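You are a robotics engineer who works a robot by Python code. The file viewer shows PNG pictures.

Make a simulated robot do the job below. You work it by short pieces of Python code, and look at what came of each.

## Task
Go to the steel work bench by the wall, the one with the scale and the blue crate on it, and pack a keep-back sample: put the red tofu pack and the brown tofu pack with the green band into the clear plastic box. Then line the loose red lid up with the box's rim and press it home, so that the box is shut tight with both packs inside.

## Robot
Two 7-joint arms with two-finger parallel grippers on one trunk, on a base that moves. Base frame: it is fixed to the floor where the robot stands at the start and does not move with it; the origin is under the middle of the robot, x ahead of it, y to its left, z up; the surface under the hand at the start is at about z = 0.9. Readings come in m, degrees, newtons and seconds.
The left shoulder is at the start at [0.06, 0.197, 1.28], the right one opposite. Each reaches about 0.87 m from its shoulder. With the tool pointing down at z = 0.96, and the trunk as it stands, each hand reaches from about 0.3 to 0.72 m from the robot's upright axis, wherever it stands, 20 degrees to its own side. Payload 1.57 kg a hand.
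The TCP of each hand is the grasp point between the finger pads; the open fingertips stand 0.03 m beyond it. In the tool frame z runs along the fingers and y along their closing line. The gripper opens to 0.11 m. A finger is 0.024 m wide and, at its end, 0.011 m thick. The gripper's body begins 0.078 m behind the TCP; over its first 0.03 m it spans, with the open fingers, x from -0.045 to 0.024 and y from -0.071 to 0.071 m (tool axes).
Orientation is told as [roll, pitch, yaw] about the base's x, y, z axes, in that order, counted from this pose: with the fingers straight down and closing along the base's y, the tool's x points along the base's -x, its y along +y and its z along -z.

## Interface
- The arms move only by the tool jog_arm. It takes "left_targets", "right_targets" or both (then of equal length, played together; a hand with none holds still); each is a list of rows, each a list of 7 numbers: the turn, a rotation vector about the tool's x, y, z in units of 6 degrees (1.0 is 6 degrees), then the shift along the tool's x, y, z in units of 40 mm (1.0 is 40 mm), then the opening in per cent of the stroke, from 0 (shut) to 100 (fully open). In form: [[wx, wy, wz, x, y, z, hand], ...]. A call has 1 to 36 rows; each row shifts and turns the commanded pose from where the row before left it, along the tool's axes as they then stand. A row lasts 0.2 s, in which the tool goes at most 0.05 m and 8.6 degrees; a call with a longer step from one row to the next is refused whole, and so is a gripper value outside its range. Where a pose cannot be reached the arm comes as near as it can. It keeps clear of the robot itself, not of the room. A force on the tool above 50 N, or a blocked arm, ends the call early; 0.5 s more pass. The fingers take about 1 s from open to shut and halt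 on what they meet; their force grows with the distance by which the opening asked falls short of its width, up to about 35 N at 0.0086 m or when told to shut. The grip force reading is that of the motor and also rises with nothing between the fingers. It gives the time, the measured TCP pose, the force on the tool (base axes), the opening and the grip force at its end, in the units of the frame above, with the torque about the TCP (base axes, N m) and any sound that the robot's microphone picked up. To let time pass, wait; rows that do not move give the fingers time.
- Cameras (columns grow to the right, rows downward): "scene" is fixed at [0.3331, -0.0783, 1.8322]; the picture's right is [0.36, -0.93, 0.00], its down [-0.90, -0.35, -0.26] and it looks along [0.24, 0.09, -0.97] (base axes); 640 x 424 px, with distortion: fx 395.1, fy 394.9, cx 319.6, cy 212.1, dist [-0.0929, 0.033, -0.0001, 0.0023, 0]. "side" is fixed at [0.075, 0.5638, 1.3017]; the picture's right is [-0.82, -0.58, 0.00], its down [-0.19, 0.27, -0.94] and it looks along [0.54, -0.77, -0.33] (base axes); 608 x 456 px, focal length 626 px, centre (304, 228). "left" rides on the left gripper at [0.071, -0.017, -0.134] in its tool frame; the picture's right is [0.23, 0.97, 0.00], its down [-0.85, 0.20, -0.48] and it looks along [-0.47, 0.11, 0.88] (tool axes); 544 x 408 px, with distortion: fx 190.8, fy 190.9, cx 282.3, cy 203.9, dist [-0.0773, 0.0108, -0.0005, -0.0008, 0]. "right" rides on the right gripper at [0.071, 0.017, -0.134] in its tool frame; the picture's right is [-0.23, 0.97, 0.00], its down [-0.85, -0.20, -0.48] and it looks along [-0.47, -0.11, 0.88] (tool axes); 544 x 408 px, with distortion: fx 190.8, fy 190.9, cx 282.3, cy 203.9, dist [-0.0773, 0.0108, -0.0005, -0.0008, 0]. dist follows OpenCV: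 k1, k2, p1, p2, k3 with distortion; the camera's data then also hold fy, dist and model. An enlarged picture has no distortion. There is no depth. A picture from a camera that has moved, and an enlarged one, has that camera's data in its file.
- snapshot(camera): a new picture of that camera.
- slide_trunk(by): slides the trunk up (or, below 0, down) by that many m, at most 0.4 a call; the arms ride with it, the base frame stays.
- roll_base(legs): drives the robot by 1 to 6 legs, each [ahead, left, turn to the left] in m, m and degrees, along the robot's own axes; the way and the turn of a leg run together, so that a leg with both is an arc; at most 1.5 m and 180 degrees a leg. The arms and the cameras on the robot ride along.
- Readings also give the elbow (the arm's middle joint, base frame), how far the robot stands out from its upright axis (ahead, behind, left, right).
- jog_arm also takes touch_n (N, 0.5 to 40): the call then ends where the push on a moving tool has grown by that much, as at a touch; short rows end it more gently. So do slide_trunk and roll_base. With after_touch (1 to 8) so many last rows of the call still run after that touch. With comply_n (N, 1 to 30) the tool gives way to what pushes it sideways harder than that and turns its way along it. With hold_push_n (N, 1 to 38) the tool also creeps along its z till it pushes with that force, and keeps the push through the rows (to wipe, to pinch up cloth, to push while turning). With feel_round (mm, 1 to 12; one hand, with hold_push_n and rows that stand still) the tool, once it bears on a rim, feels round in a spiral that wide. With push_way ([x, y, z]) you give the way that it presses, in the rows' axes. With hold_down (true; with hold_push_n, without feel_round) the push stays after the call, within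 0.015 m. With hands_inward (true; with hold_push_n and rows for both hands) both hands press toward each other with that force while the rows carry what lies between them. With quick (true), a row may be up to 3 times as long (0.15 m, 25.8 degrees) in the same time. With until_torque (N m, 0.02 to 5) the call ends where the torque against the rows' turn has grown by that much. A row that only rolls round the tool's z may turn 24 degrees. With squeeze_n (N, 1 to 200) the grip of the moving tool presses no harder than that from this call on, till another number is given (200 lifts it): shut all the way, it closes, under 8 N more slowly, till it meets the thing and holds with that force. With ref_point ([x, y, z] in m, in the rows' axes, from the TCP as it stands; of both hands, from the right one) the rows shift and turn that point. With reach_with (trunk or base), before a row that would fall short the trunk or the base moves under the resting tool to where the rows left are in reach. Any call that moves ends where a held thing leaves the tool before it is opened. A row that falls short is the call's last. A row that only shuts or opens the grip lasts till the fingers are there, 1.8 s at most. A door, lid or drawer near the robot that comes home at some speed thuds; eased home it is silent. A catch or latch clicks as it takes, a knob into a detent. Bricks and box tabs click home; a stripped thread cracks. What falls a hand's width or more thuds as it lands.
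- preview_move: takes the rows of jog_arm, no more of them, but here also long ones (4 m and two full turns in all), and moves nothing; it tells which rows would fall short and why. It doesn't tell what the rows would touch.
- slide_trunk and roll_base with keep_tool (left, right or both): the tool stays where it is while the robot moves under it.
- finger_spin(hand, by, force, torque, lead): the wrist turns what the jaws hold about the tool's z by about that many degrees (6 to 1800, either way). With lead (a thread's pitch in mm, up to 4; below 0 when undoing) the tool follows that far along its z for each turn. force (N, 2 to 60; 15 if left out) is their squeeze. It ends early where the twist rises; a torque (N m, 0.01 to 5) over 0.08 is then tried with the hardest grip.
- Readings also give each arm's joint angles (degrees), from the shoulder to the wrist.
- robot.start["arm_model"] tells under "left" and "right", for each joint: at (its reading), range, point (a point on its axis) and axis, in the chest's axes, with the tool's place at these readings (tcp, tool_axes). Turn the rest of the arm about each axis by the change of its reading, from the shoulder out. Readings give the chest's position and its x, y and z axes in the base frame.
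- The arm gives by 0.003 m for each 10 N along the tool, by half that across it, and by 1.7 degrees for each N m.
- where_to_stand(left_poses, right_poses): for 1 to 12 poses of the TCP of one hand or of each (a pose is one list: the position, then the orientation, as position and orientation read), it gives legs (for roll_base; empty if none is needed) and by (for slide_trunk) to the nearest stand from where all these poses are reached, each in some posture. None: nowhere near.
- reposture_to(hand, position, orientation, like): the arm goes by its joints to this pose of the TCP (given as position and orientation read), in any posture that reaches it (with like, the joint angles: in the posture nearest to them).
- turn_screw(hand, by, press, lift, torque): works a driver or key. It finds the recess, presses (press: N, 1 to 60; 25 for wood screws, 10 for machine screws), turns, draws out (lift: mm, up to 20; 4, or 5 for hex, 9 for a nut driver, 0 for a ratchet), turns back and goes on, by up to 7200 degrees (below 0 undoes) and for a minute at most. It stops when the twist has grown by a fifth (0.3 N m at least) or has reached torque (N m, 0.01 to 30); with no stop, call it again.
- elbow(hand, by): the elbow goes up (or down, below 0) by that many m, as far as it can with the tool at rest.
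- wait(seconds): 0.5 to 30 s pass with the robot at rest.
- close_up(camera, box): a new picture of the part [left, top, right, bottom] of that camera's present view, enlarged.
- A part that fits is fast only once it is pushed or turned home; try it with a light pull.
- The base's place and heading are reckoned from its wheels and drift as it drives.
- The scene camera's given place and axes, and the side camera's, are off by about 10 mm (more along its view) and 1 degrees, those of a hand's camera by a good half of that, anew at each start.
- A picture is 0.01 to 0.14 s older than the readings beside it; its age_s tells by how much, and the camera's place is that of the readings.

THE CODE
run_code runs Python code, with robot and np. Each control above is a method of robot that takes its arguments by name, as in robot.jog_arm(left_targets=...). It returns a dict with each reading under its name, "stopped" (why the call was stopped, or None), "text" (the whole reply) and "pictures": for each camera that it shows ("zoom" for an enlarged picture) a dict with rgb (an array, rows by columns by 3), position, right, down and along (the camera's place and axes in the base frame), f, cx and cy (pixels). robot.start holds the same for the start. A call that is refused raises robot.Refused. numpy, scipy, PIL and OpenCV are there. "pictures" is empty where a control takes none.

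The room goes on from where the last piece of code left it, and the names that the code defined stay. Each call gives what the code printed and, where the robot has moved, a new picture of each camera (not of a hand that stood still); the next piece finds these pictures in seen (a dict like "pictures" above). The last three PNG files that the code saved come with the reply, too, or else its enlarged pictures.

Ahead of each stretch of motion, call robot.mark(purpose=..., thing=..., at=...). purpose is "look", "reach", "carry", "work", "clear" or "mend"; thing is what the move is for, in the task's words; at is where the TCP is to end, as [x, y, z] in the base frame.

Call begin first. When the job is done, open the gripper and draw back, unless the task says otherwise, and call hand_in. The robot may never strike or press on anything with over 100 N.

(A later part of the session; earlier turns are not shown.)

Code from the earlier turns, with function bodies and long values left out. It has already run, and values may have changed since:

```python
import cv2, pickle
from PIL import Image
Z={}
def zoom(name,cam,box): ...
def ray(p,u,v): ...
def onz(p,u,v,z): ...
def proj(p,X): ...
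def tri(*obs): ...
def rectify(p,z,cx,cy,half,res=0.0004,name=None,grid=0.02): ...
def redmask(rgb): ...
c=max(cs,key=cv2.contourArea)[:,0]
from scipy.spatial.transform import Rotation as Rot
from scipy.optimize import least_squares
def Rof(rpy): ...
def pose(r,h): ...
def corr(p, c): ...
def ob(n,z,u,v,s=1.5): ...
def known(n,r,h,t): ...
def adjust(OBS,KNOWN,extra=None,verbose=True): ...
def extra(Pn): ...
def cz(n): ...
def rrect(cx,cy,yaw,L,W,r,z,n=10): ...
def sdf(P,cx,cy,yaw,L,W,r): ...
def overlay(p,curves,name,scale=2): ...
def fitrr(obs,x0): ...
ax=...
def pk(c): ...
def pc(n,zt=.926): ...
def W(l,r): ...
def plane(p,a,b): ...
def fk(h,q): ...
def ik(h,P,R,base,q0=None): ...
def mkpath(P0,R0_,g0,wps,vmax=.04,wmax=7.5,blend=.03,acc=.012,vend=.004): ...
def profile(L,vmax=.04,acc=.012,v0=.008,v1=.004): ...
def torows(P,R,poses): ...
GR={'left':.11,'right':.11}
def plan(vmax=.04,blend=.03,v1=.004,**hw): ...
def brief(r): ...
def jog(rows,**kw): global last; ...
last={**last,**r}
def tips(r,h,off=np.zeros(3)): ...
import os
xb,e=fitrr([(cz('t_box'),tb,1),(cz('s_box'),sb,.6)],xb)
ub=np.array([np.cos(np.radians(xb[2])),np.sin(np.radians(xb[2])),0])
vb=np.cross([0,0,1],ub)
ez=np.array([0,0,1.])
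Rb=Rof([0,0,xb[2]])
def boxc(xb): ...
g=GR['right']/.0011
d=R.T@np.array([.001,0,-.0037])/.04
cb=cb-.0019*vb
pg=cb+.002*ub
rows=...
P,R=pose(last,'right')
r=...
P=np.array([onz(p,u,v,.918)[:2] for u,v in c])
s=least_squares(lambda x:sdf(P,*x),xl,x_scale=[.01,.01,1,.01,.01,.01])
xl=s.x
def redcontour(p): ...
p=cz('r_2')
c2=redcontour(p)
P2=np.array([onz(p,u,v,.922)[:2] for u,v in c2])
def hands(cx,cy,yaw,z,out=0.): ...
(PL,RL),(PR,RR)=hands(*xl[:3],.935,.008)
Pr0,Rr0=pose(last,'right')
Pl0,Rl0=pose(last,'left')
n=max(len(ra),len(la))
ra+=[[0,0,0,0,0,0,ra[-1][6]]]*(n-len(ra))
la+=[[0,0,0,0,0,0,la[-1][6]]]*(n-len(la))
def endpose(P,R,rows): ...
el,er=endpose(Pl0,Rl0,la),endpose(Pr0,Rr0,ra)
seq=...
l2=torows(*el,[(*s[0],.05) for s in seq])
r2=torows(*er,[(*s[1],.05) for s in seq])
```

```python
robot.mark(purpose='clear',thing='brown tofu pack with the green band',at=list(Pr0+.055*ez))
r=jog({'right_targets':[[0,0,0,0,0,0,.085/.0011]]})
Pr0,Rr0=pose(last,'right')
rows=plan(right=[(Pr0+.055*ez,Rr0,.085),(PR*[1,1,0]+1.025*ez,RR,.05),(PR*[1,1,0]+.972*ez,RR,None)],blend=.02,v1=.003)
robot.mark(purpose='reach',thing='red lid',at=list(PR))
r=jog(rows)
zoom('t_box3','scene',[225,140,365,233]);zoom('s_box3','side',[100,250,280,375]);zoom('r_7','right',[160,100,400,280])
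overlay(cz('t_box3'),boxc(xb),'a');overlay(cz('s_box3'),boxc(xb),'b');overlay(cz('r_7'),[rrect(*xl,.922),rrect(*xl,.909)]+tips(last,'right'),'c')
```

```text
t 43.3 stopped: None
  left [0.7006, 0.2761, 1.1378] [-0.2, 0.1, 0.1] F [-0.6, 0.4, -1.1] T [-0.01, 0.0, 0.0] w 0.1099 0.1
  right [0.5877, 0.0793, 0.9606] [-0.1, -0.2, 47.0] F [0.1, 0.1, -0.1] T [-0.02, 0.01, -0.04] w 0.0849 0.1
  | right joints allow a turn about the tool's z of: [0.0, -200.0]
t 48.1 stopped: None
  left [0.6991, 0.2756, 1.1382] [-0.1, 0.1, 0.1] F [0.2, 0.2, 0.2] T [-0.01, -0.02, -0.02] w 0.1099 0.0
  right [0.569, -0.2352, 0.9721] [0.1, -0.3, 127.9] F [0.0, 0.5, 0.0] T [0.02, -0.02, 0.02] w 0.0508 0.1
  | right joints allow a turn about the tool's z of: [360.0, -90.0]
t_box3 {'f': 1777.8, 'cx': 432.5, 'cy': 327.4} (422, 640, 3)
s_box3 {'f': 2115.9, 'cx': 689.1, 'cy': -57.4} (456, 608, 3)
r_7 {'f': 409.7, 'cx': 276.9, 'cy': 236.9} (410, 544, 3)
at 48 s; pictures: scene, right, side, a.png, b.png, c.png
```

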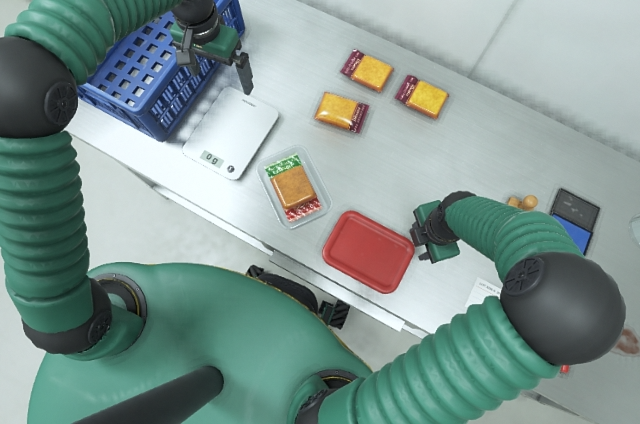

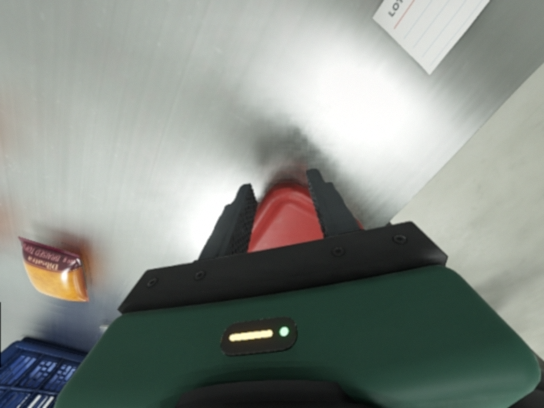

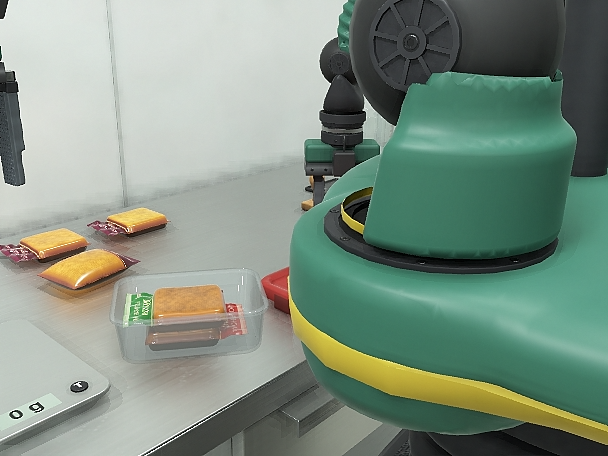

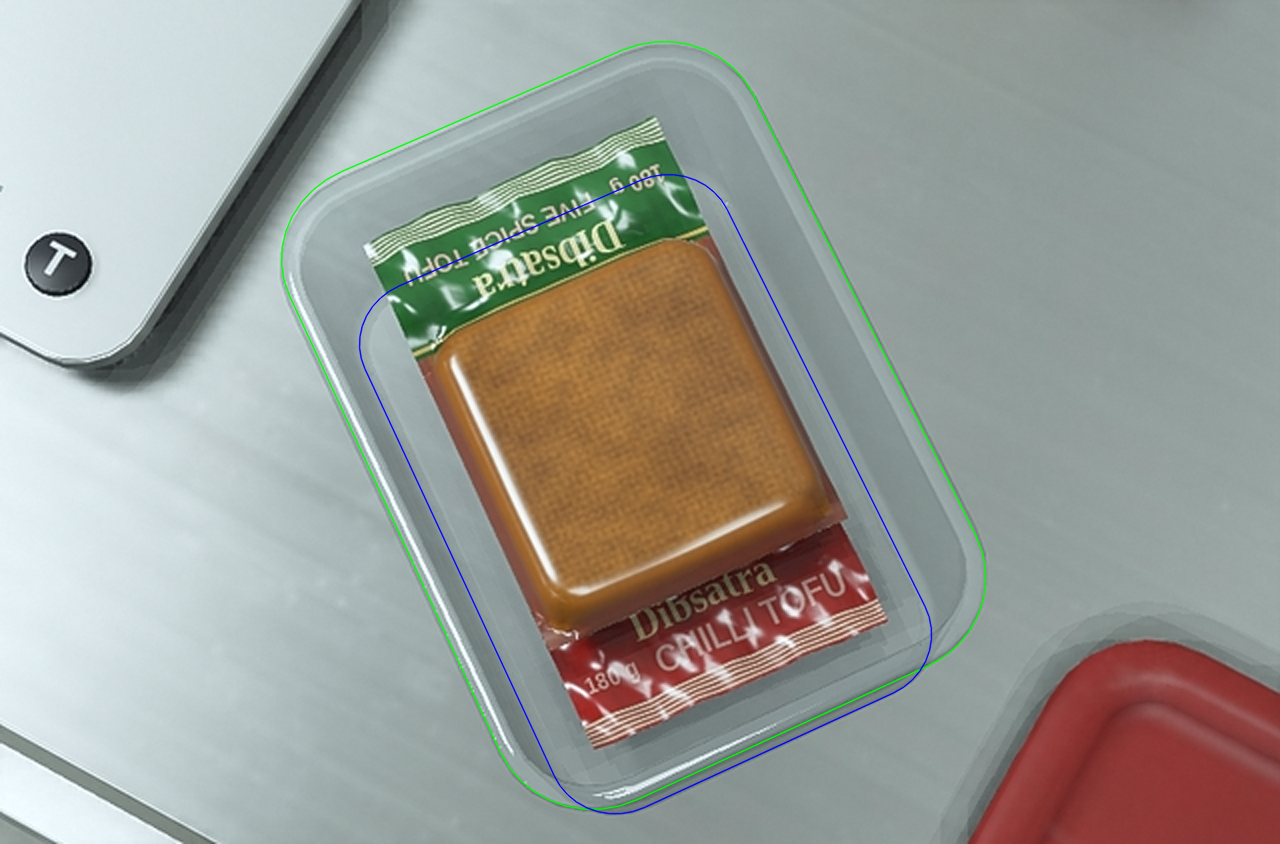

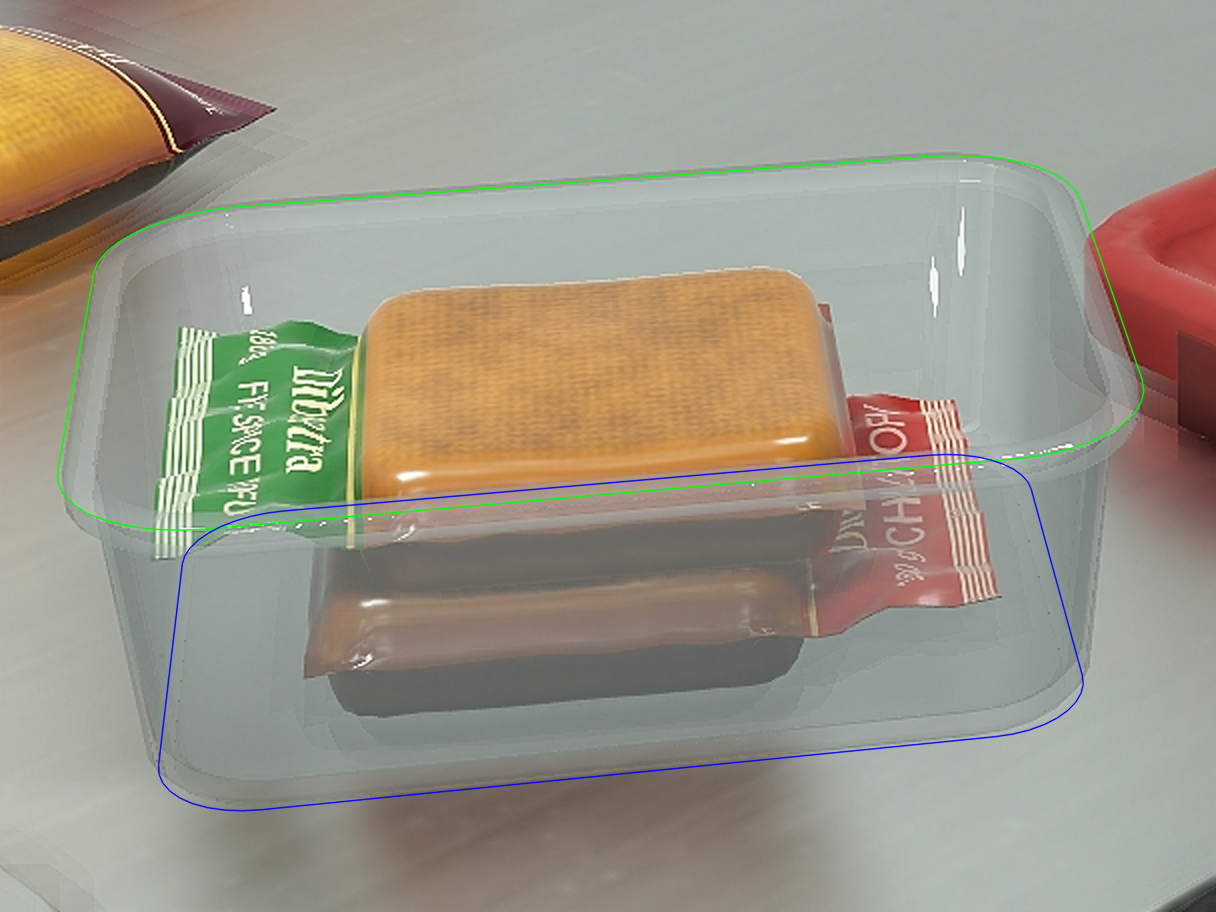

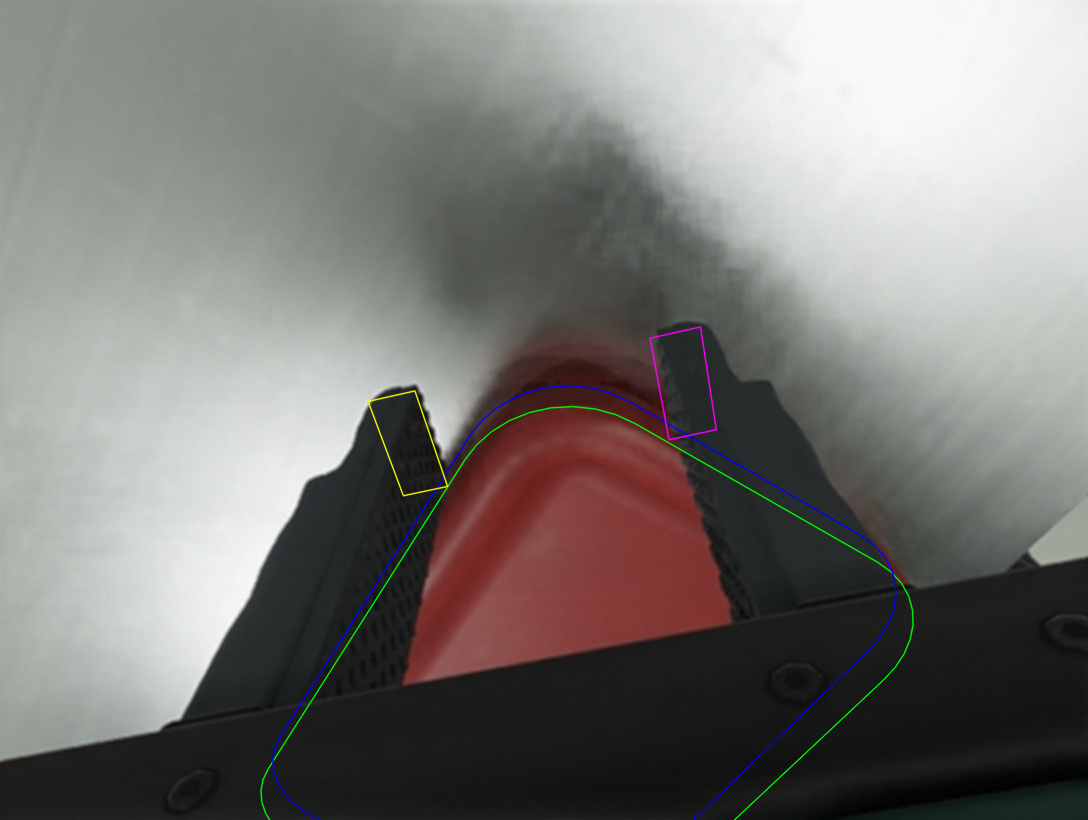

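```python
print('flap',tri((cz('t_box3'),364/2,242/2),(cz('s_box3'),153/2,558/2)),'rear',tri((cz('t_box3'),847/2,519/2),(cz('s_box3'),829/2,304/2)))
# track the rim from the first scene picture to this one
def edges(p,x,z,n=60,w=.003):
    g=cv2.GaussianBlur(p['rgb'].astype(np.float32).mean(2),(0,0),.8);c,s=np.cos(np.radians(x[2])),np.sin(np.radians(x[2]));u=np.array([c,s,0]);v=np.array([-s,c,0]);out={}
    for name,nv,tv,h,l in(('+u',u,v,x[3]/2,x[4]/2-.03),('-u',-u,v,x[3]/2,x[4]/2-.03),('+v',v,u,x[4]/2,x[3]/2-.03),('-v',-v,u,x[4]/2,x[3]/2-.03)):
        ds=np.arange(-.009,.0051,.0001);pr_=[]
        for half in(np.linspace(-l,-l/3,20),np.linspace(l/3,l,20)):
            X=np.array([x[0],x[1],z])+(h+ds)[:,None,None]*nv+half[None,:,None]*tv
            uv=proj(p,X.reshape(-1,3)).astype(np.float32).reshape(len(ds),-1,2)
            pr_.append(cv2.remap(g,uv[...,0],uv[...,1],cv2.INTER_CUBIC).mean(1))
        out[name]=(ds,pr_)
    return out
import matplotlib;matplotlib.use('Agg');import matplotlib.pyplot as plt
E=edges(cz('t_box3'),xb,.9601);fig,ax=plt.subplots(2,2,figsize=(11,7))
for a_,(k,(ds,pr_)) in zip(ax.ravel(),E.items()):
    for q in pr_: a_.plot(ds*1000,q)
    a_.set_title(k);a_.grid()
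fig.savefig('a.png');plt.close(fig)
rows=plan(left=[(PL*[1,1,0]+1.04*ez,RL,.05),(PL*[1,1,0]+.972*ez,RL,None)],blend=.03,v1=.003)
print(robot.preview_move(**rows)['text'])
```

```text
flap (array([0.6097, 0.1637, 0.943 ]), [0.0003, 0.0003]) rear (array([0.5874, 0.0188, 0.9412]), [0.0003, 0.0003])
Traceback (most recent call last):
  File "code36", line 13, in <module>
    import matplotlib;matplotlib.use('Agg');import matplotlib.pyplot as plt
    ^^^^^^^^^^^^^^^^^
ModuleNotFoundError: No module named 'matplotlib'
at 48 s; pictures: none, as the robot has not moved
```

```python
E=edges(cz('t_box3'),xb,.9601)
for k,(ds,pr_) in E.items():
    for q in pr_:
        gq=np.gradient(q);i=[j for j in range(2,len(ds)-2) if abs(gq[j])>.25 and abs(gq[j])==np.abs(gq[max(0,j-4):j+5]).max()]
        print(k,[(round(ds[j]*1000,1),round(float(gq[j]),1)) for j in i])
def rect_box(p,x,z,name,res=.0002):
    c,s=np.cos(np.radians(x[2])),np.sin(np.radians(x[2]));u=np.array([c,s,0]);v=np.array([-s,c,0])
    us=np.arange(-.11,.11,res);vs=np.arange(.085,-.085,-res)
    X=np.array([x[0],x[1],z])+vs[:,None,None]*v+us[None,:,None]*u
    uv=proj(p,X.reshape(-1,3)).astype(np.float32).reshape(len(vs),len(us),2)
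    im=np.ascontiguousarray(cv2.remap(p['rgb'],uv[...,0],uv[...,1],cv2.INTER_CUBIC))
    for sg in(1,-1):
        for t in np.arange(-.06,.061,.02):
            cv2.circle(im,(int(round((.11+t)/res)),int(round((.085-sg*x[4]/2)/res))),2,(0,0,255),-1)
        for t in np.arange(-.04,.041,.02):
            cv2.circle(im,(int(round((.11+sg*x[3]/2)/res)),int(round((.085-t)/res))),2,(0,0,255),-1)
    Image.fromarray(im).save(name+'.png')
rect_box(cz('t_box3'),xb,.9601,'a')
rows=plan(left=[(PL*[1,1,0]+1.04*ez,RL,.05),(PL*[1,1,0]+.972*ez,RL,None)],blend=.03,v1=.003)
```

```text
+u [(np.float64(-7.5), 1.0), (np.float64(-5.7), 1.6), (np.float64(-4.4), -1.1), (np.float64(-1.9), -1.1), (np.float64(-0.8), 3.0)]
+u [(np.float64(-7.8), 1.0), (np.float64(-5.9), 1.5), (np.float64(-4.6), -1.0), (np.float64(-2.2), -1.2), (np.float64(-1.1), 3.5)]
-u [(np.float64(-6.9), -0.9), (np.float64(-5.9), 1.7), (np.float64(-3.0), -0.4), (np.float64(-0.9), -2.7), (np.float64(0.8), 1.8), (np.float64(2.9), 2.4)]
-u [(np.float64(-6.9), 0.4), (np.float64(-5.7), 1.4), (np.float64(-3.3), 8.3), (np.float64(-2.2), -8.8), (np.float64(-0.6), -2.7), (np.float64(1.0), 1.8), (np.float64(2.1), -0.5), (np.float64(3.1), 2.6)]
+v [(np.float64(-4.4), 3.4), (np.float64(-2.8), 7.8), (np.float64(-1.7), -7.9), (np.float64(-0.0), -2.1), (np.float64(0.9), 1.7)]
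+v [(np.float64(-8.7), -0.8), (np.float64(-4.0), 3.3), (np.float64(-2.2), 6.2), (np.float64(-1.1), -6.2), (np.float64(0.2), -1.6), (np.float64(1.2), 2.8)]
-v [(np.float64(-4.2), 2.5), (np.float64(-3.0), -0.3), (np.float64(-1.1), -0.6), (np.float64(0.1), -2.0), (np.float64(1.1), 2.2)]
-v [(np.float64(-4.6), 2.1), (np.float64(-2.2), -0.6), (np.float64(-0.3), -1.9), (np.float64(0.7), 2.3)]
at 48 s; pictures: a.png
```

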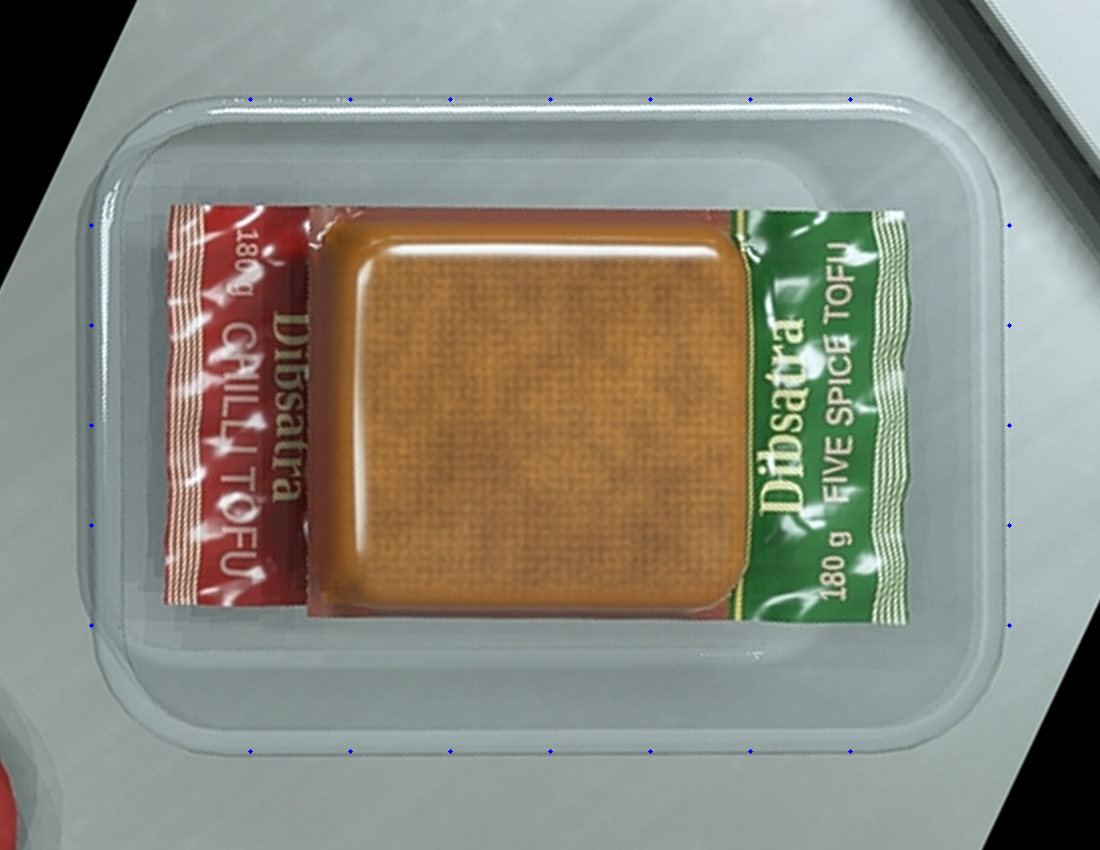

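```python
xb[2]+=.24;xb[3]=.1822;xb[4]=.1324
robot.mark(purpose='reach',thing='red lid',at=list(PL))
r=jog(rows)
zoom('l_7','left',[160,100,400,280]);zoom('t_lid2','scene',[280,185,460,305])
overlay(cz('l_7'),[rrect(*xl,.922),rrect(*xl,.909)]+tips(last,'left'),'a')
overlay(cz('t_lid2'),[rrect(*xl,.922)]+tips(last,'left')+tips(last,'right'),'b')
```

```text
t 52.8 stopped: None
  left [0.4599, -0.0353, 0.9739] [-0.1, 0.1, -52.1] F [0.3, 0.0, -0.3] T [0.0, -0.01, -0.05] w 0.0495 0.0
  right [0.5689, -0.236, 0.9705] [0.1, -0.3, 127.9] F [-1.1, 0.2, -0.2] T [-0.02, -0.04, -0.02] w 0.0508 0.0
  | left joints allow a turn about the tool's z of: [220.0, 0.0]
l_7 {'f': 409.7, 'cx': 276.9, 'cy': 236.9} (410, 544, 3)
t_lid2 {'f': 1371.0, 'cx': 142.3, 'cy': 95.0} (422, 640, 3)
at 53 s; pictures: scene, left, side, t_lid2.png, a.png, b.png
```

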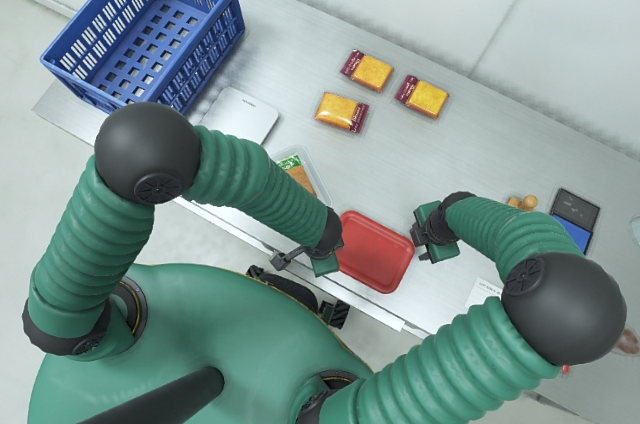

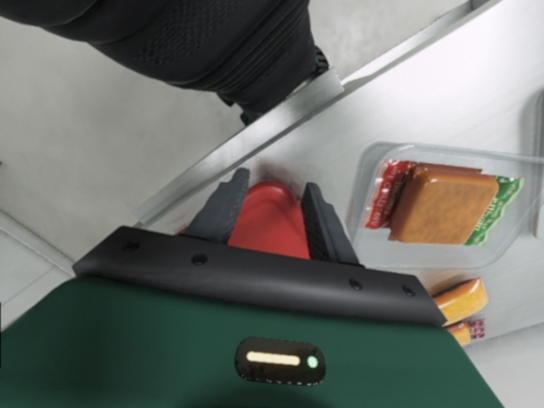

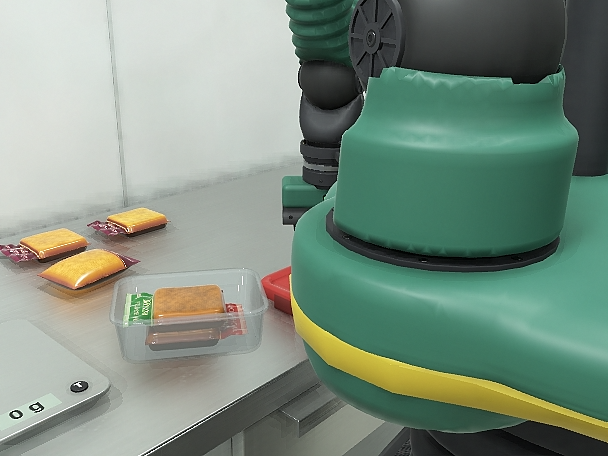

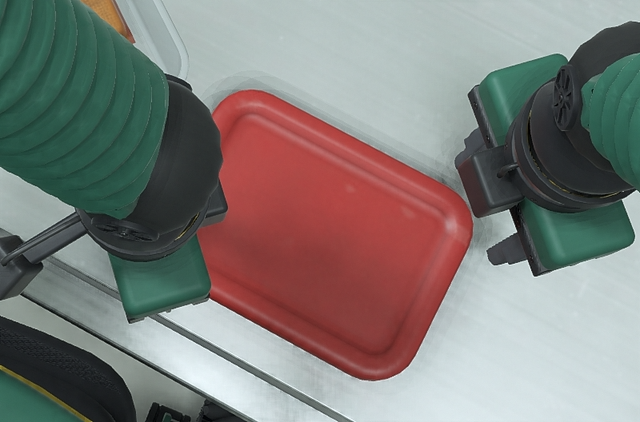

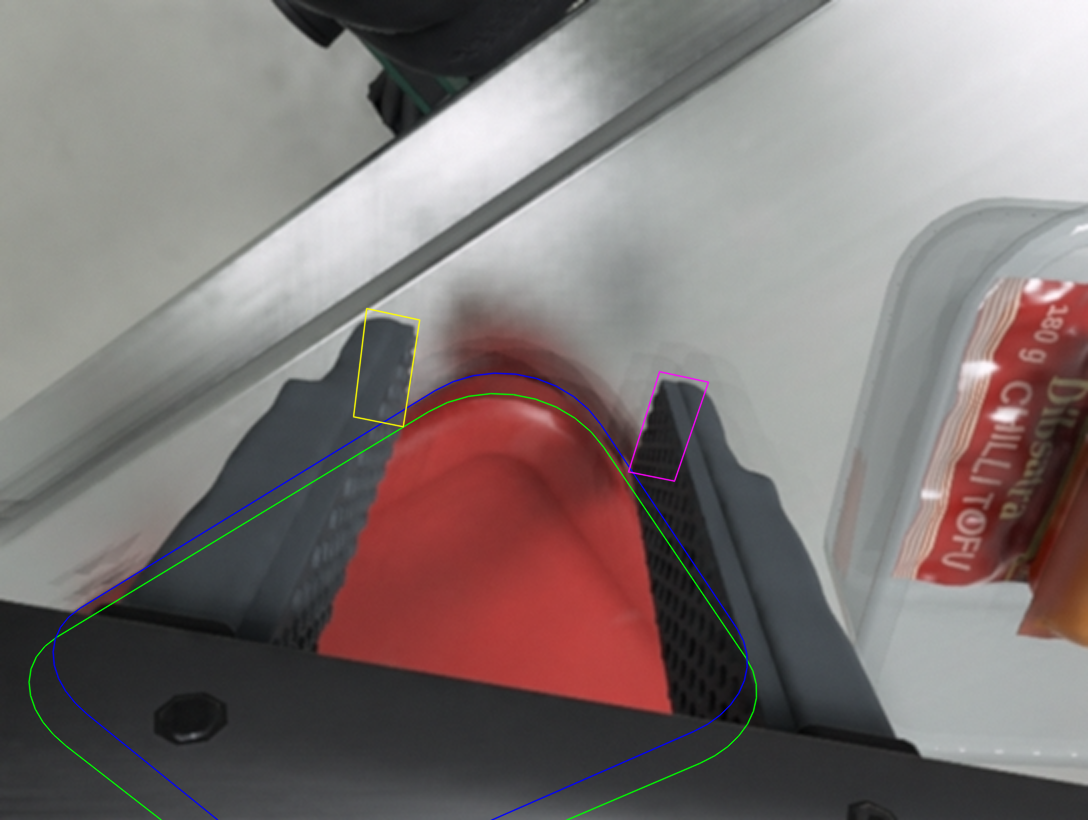

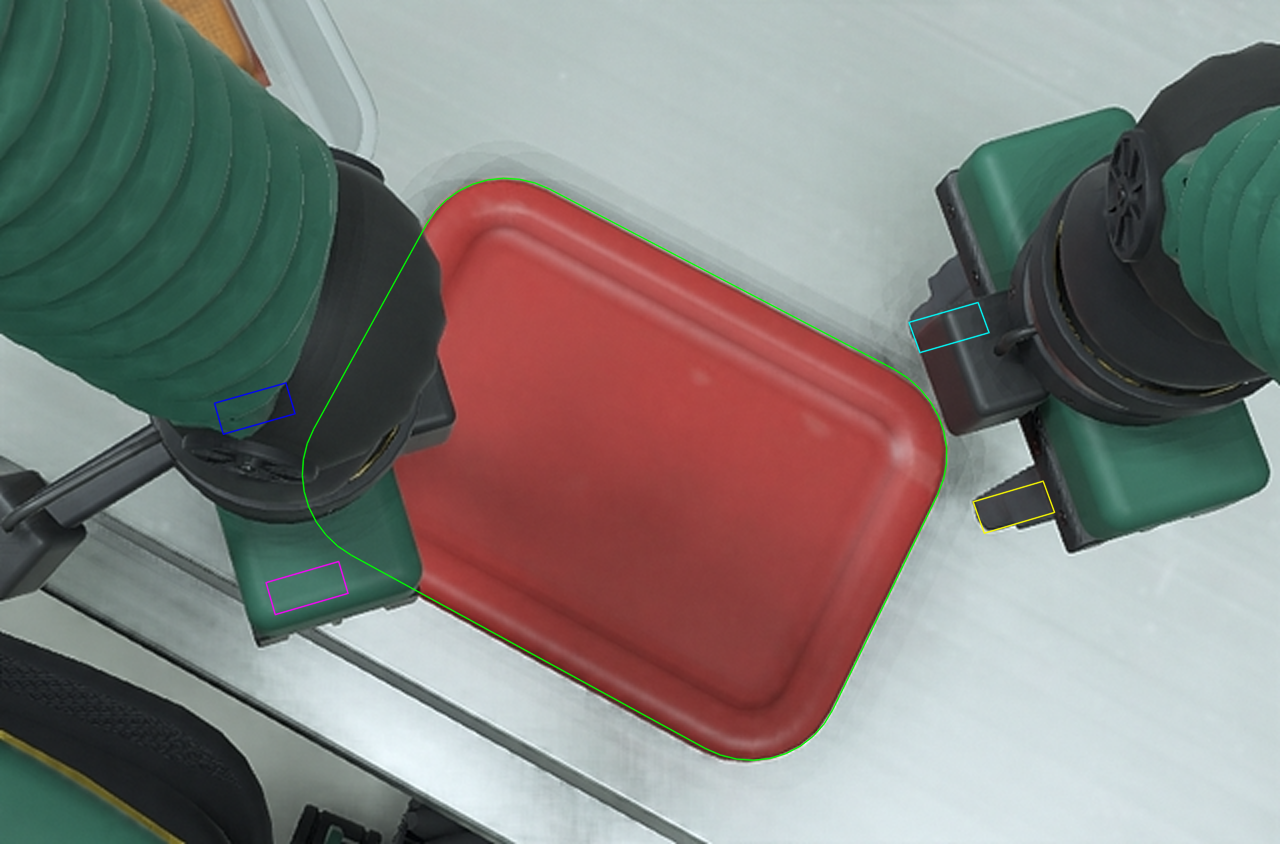

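```python
(PL,RL),(PR,RR)=hands(.5155,-.1352,83.05,.9355,.006)
rows=plan(left=[(PL,RL,None)],right=[(PR,RR,None)],vmax=.014,v1=.002)
r=jog(rows)
zoom('l_7','left',[200,140,360,260]);zoom('r_7','right',[200,140,360,260])
Image.fromarray(np.hstack([Z['l_7']['rgb'],Z['r_7']['rgb']])).save('a.png')
ok=abs(r['left_ft_force'][2])<2.5 and abs(r['right_ft_force'][2])<2.5
if ok:
    g=.05/.0011;still=[[0,0,0,0,0,0,g]]*6
    r=jog({'left_targets':still,'right_targets':still},hold_push_n=7,hands_inward=True)
    zoom('l_8','left',[200,140,360,260]);zoom('r_8','right',[200,140,360,260])
    os.utime('a.png');Image.fromarray(np.hstack([Z['l_8']['rgb'],Z['r_8']['rgb']])).save('b.png')
```

```text
t 54.2 stopped: None
  left [0.4632, -0.0386, 0.9366] [-0.2, 0.1, -52.1] F [0.0, 0.0, 0.7] T [0.03, 0.03, 0.01] w 0.0495 0.1
  right [0.5686, -0.2305, 0.9353] [-0.2, 0.3, 128.0] F [-0.1, 1.2, 0.2] T [0.03, 0.01, 0.02] w 0.0508 0.0
  | left joints allow a turn about the tool's z of: [220.0, 0.0]
  | right joints allow a turn about the tool's z of: [360.0, -90.0]
l_7 {'f': 634.5, 'cx': 279.7, 'cy': 217.9} (410, 544, 3)
r_7 {'f': 634.5, 'cx': 279.7, 'cy': 217.9} (410, 544, 3)
t 55.5 stopped: None
  left [0.4665, -0.0425, 0.9359] [0.1, 0.6, -51.9] F [-2.6, 6.3, -0.6] T [0.15, 0.06, 0.06] w 0.0502 2.2
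  right [0.5657, -0.2257, 0.9373] [0.0, 0.5, 128.2] F [2.0, -5.6, 1.4] T [-0.08, -0.01, 0.19] w 0.051 0.9
  | left joints allow a turn about the tool's z of: [220.0, 0.0]
  | right joints allow a turn about the tool's z of: [360.0, -90.0]
l_8 {'f': 634.5, 'cx': 279.7, 'cy': 217.9} (410, 544, 3)
r_8 {'f': 634.5, 'cx': 279.7, 'cy': 217.9} (410, 544, 3)
at 56 s; pictures: scene, right, left, side, a.png, r_8.png, b.png
```

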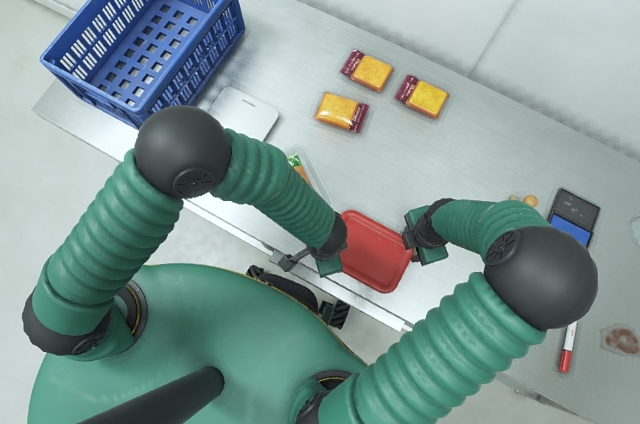

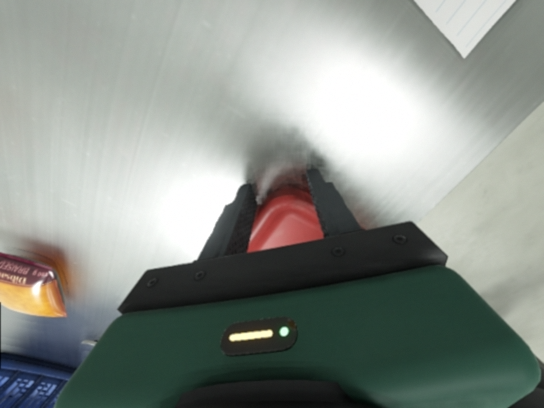

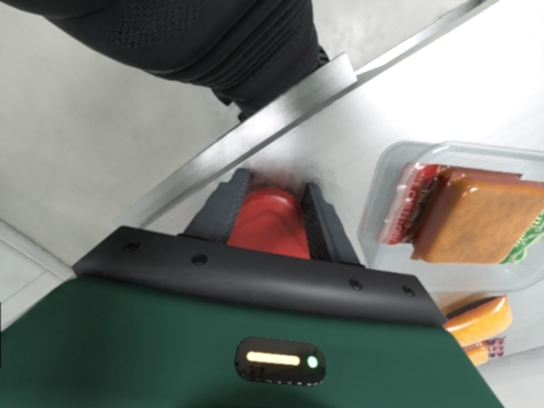

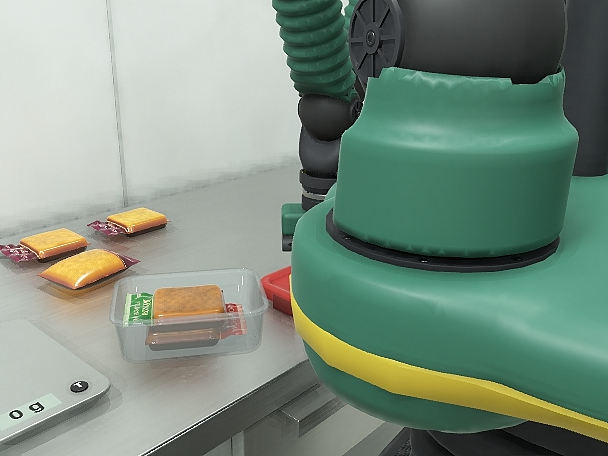

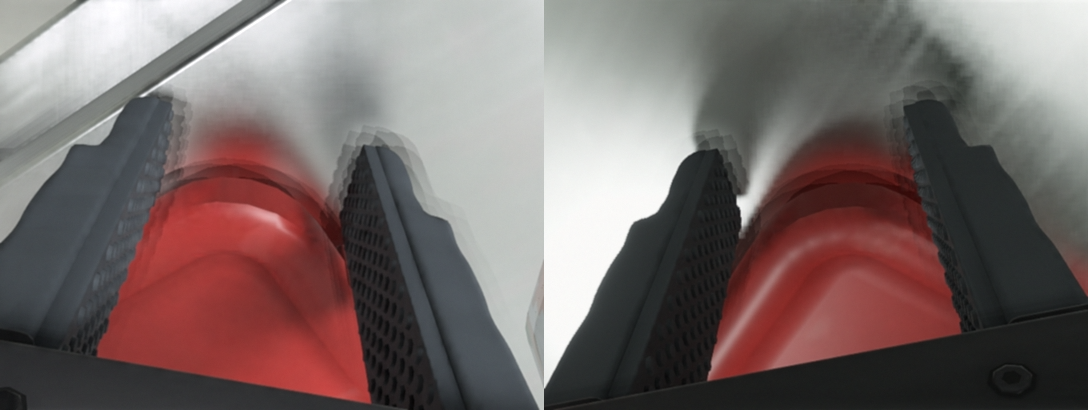

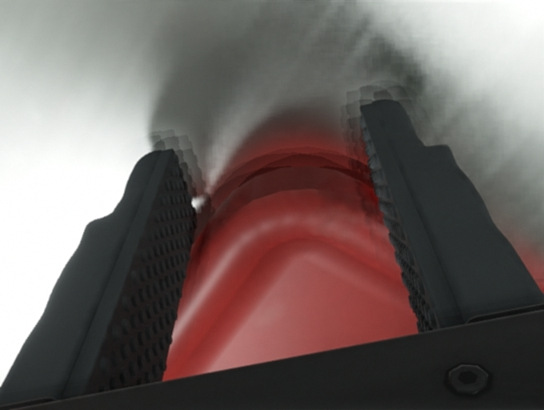

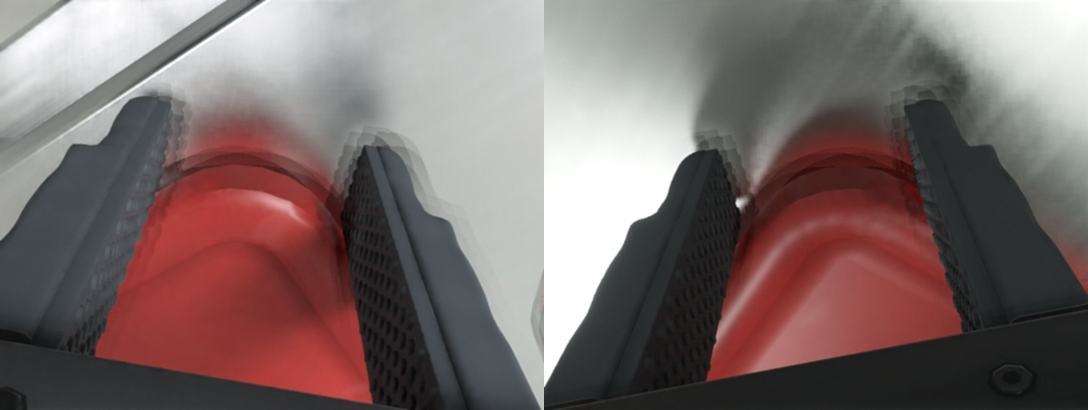

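```python
def rigid(c0,steps):
    """steps: list of (shift xyz, yaw deg) totals about the point c0; rows for both hands"""
    out={}
    for h in('left','right'):
        P,R=pose(last,h);ps=[]
        for d,a in steps:
            Q=Rot.from_euler('z',a,degrees=True).as_matrix() if np.isscalar(a) else Rot.from_rotvec(np.radians(a)).as_matrix()
            ps.append((c0+np.array(d)+Q@(P-c0),Q@R,.05))
        out[h+'_targets']=torows(P,R,ps)
    return out
def mid(): return (pose(last,'left')[0]+pose(last,'right')[0])/2
robot.mark(purpose='carry',thing='red lid',at=list(hands(*xb[:3],.985)[1][0]))
r=jog(rigid(mid(),[([0,0,z],0) for z in np.cumsum([.002,.004,.006,.008,.008,.006,.003])]),hold_push_n=8,hands_inward=True)
zoom('l_8','left',[200,140,360,260]);zoom('r_8','right',[200,140,360,260]);zoom('t_lid2','scene',[280,185,460,305]);zoom('s_8','side',[215,225,325,335])
Image.fromarray(np.hstack([Z['l_8']['rgb'],Z['r_8']['rgb']])).save('b.png')
```

```text
t 57.4 stopped: None
  left [0.4665, -0.0419, 0.9725] [0.1, 0.6, -51.9] F [-1.7, 6.8, -0.6] T [0.09, 0.06, 0.06] w 0.0506 2.3
  right [0.5658, -0.227, 0.9733] [-0.1, 0.5, 128.2] F [2.6, -6.9, 0.0] T [-0.16, -0.07, 0.15] w 0.0512 1.0
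  | left joints allow a turn about the tool's z of: [220.0, -10.0]
  | right joints allow a turn about the tool's z of: [340.0, -90.0]
l_8 {'f': 634.5, 'cx': 279.7, 'cy': 217.9} (410, 544, 3)
r_8 {'f': 634.5, 'cx': 279.7, 'cy': 217.9} (410, 544, 3)
t_lid2 {'f': 1371.0, 'cx': 142.3, 'cy': 95.0} (422, 640, 3)
s_8 {'f': 2596.8, 'cx': 444.9, 'cy': 12.4} (456, 608, 3)
at 57 s; pictures: scene, right, left, side, t_lid2.png, s_8.png, b.png
```

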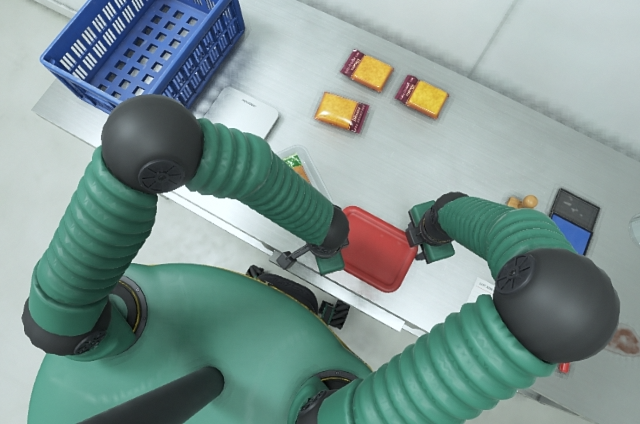

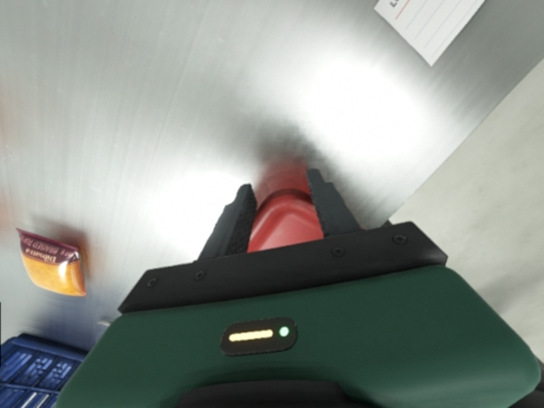

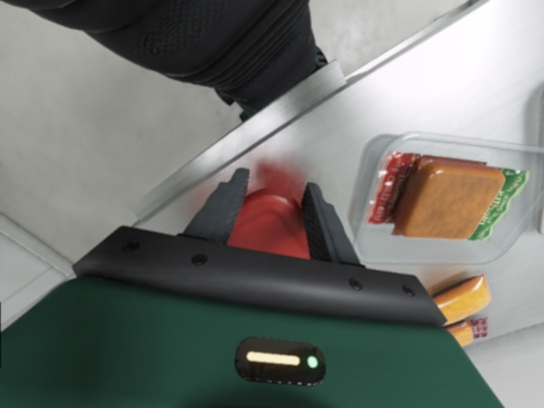

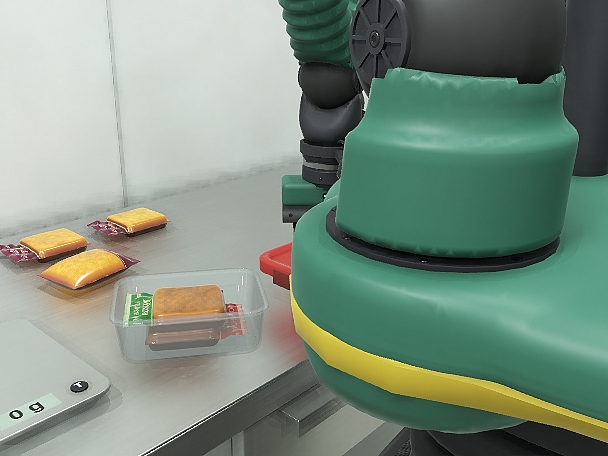

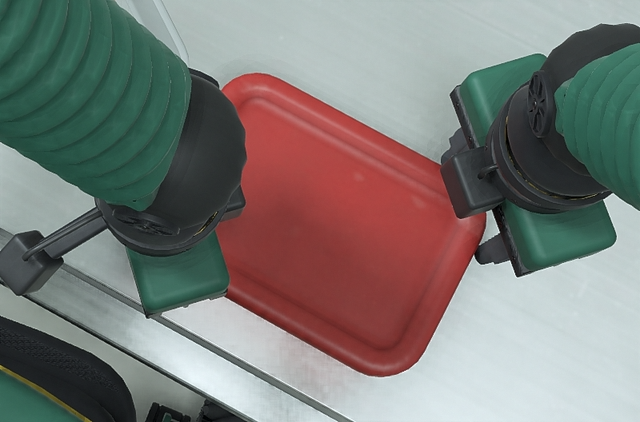

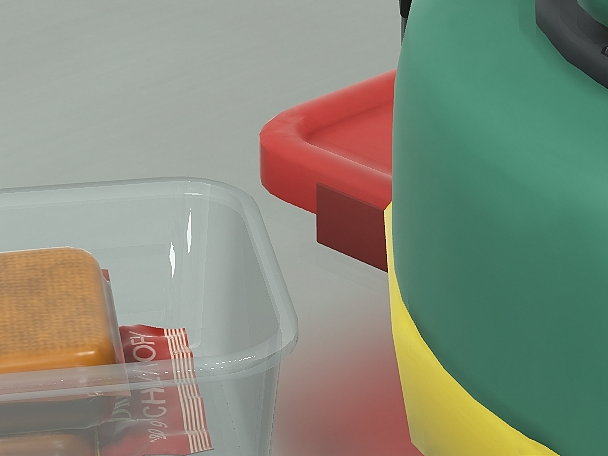

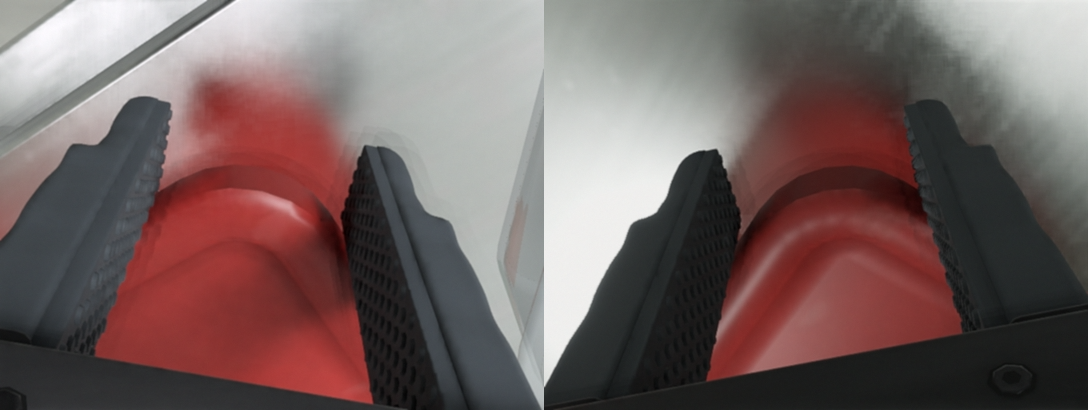

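```python
p=cz('t_lid2');cc=redcontour(p)
Pq=np.array([onz(p,u,v,.956)[:2] for u,v in cc]);keep=np.abs(sdf(Pq,*xl))<.003
s=least_squares(lambda x:sdf(Pq[keep],*x,*xl[3:]),xl[:3],x_scale=[.01,.01,1],loss='soft_l1',f_scale=.0004);print('lid now',s.x,'hands mid',mid())
lidc=np.array([s.x[0],s.x[1],mid()[2]]);dyaw=xb[2]-s.x[2]
tgt=np.array([xb[0],xb[1],1.008])
at,L=mkpath(lidc,np.eye(3),.05,[(lidc*[1,1,0]+1.018*ez,np.eye(3),None),(tgt*[1,1,0]+1.018*ez,Rot.from_euler('z',dyaw,degrees=True).as_matrix(),None),(tgt,Rot.from_euler('z',dyaw,degrees=True).as_matrix(),None)],blend=.02)
fr=profile(L,vmax=.02,acc=.004,v0=.004,v1=.002)
steps=[(at(f*L)[0]-lidc,float(Rot.from_matrix(at(f*L)[1]).as_euler('xyz',degrees=True)[2])) for f in np.minimum(fr,1)]
rows=rigid(lidc,steps);print(len(steps),robot.preview_move(**rows)['text'])
r=jog(rows,hold_push_n=8,hands_inward=True)
zoom('l_8','left',[200,140,360,260]);zoom('r_8','right',[200,140,360,260]);zoom('t_lid2','scene',[225,125,375,235]);zoom('s_8','side',[90,210,290,375])
Image.fromarray(np.hstack([Z['l_8']['rgb'],Z['r_8']['rgb']])).save('b.png')
```

```text
lid now [ 0.5165 -0.1336 82.5028] hands mid [ 0.5161 -0.1345  0.9729]
20 every row is in reach
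t 61.9 stopped: None
  left [0.5986, 0.1564, 1.0082] [0.6, 0.2, -87.2] F [0.1, -0.2, -0.5] T [0.01, 0.03, 0.01] w 0.0497 0.1
  right [0.574, 0.0023, 1.0098] [0.1, 0.4, 93.2] F [0.3, -0.5, 1.1] T [0.02, -0.01, -0.01] w 0.0508 0.1
  | left joints allow a turn about the tool's z of: [150.0, -260.0]
  | right joints allow a turn about the tool's z of: [100.0, -150.0]
l_8 {'f': 634.5, 'cx': 279.7, 'cy': 217.9} (410, 544, 3)
r_8 {'f': 634.5, 'cx': 279.7, 'cy': 217.9} (410, 544, 3)
t_lid2 {'f': 1501.6, 'cx': 396.1, 'cy': 334.6} (422, 640, 3)
s_8 {'f': 1731.2, 'cx': 619.1, 'cy': 49.7} (456, 608, 3)
at 62 s; pictures: scene, right, left, side, t_lid2.png, s_8.png, b.png
```

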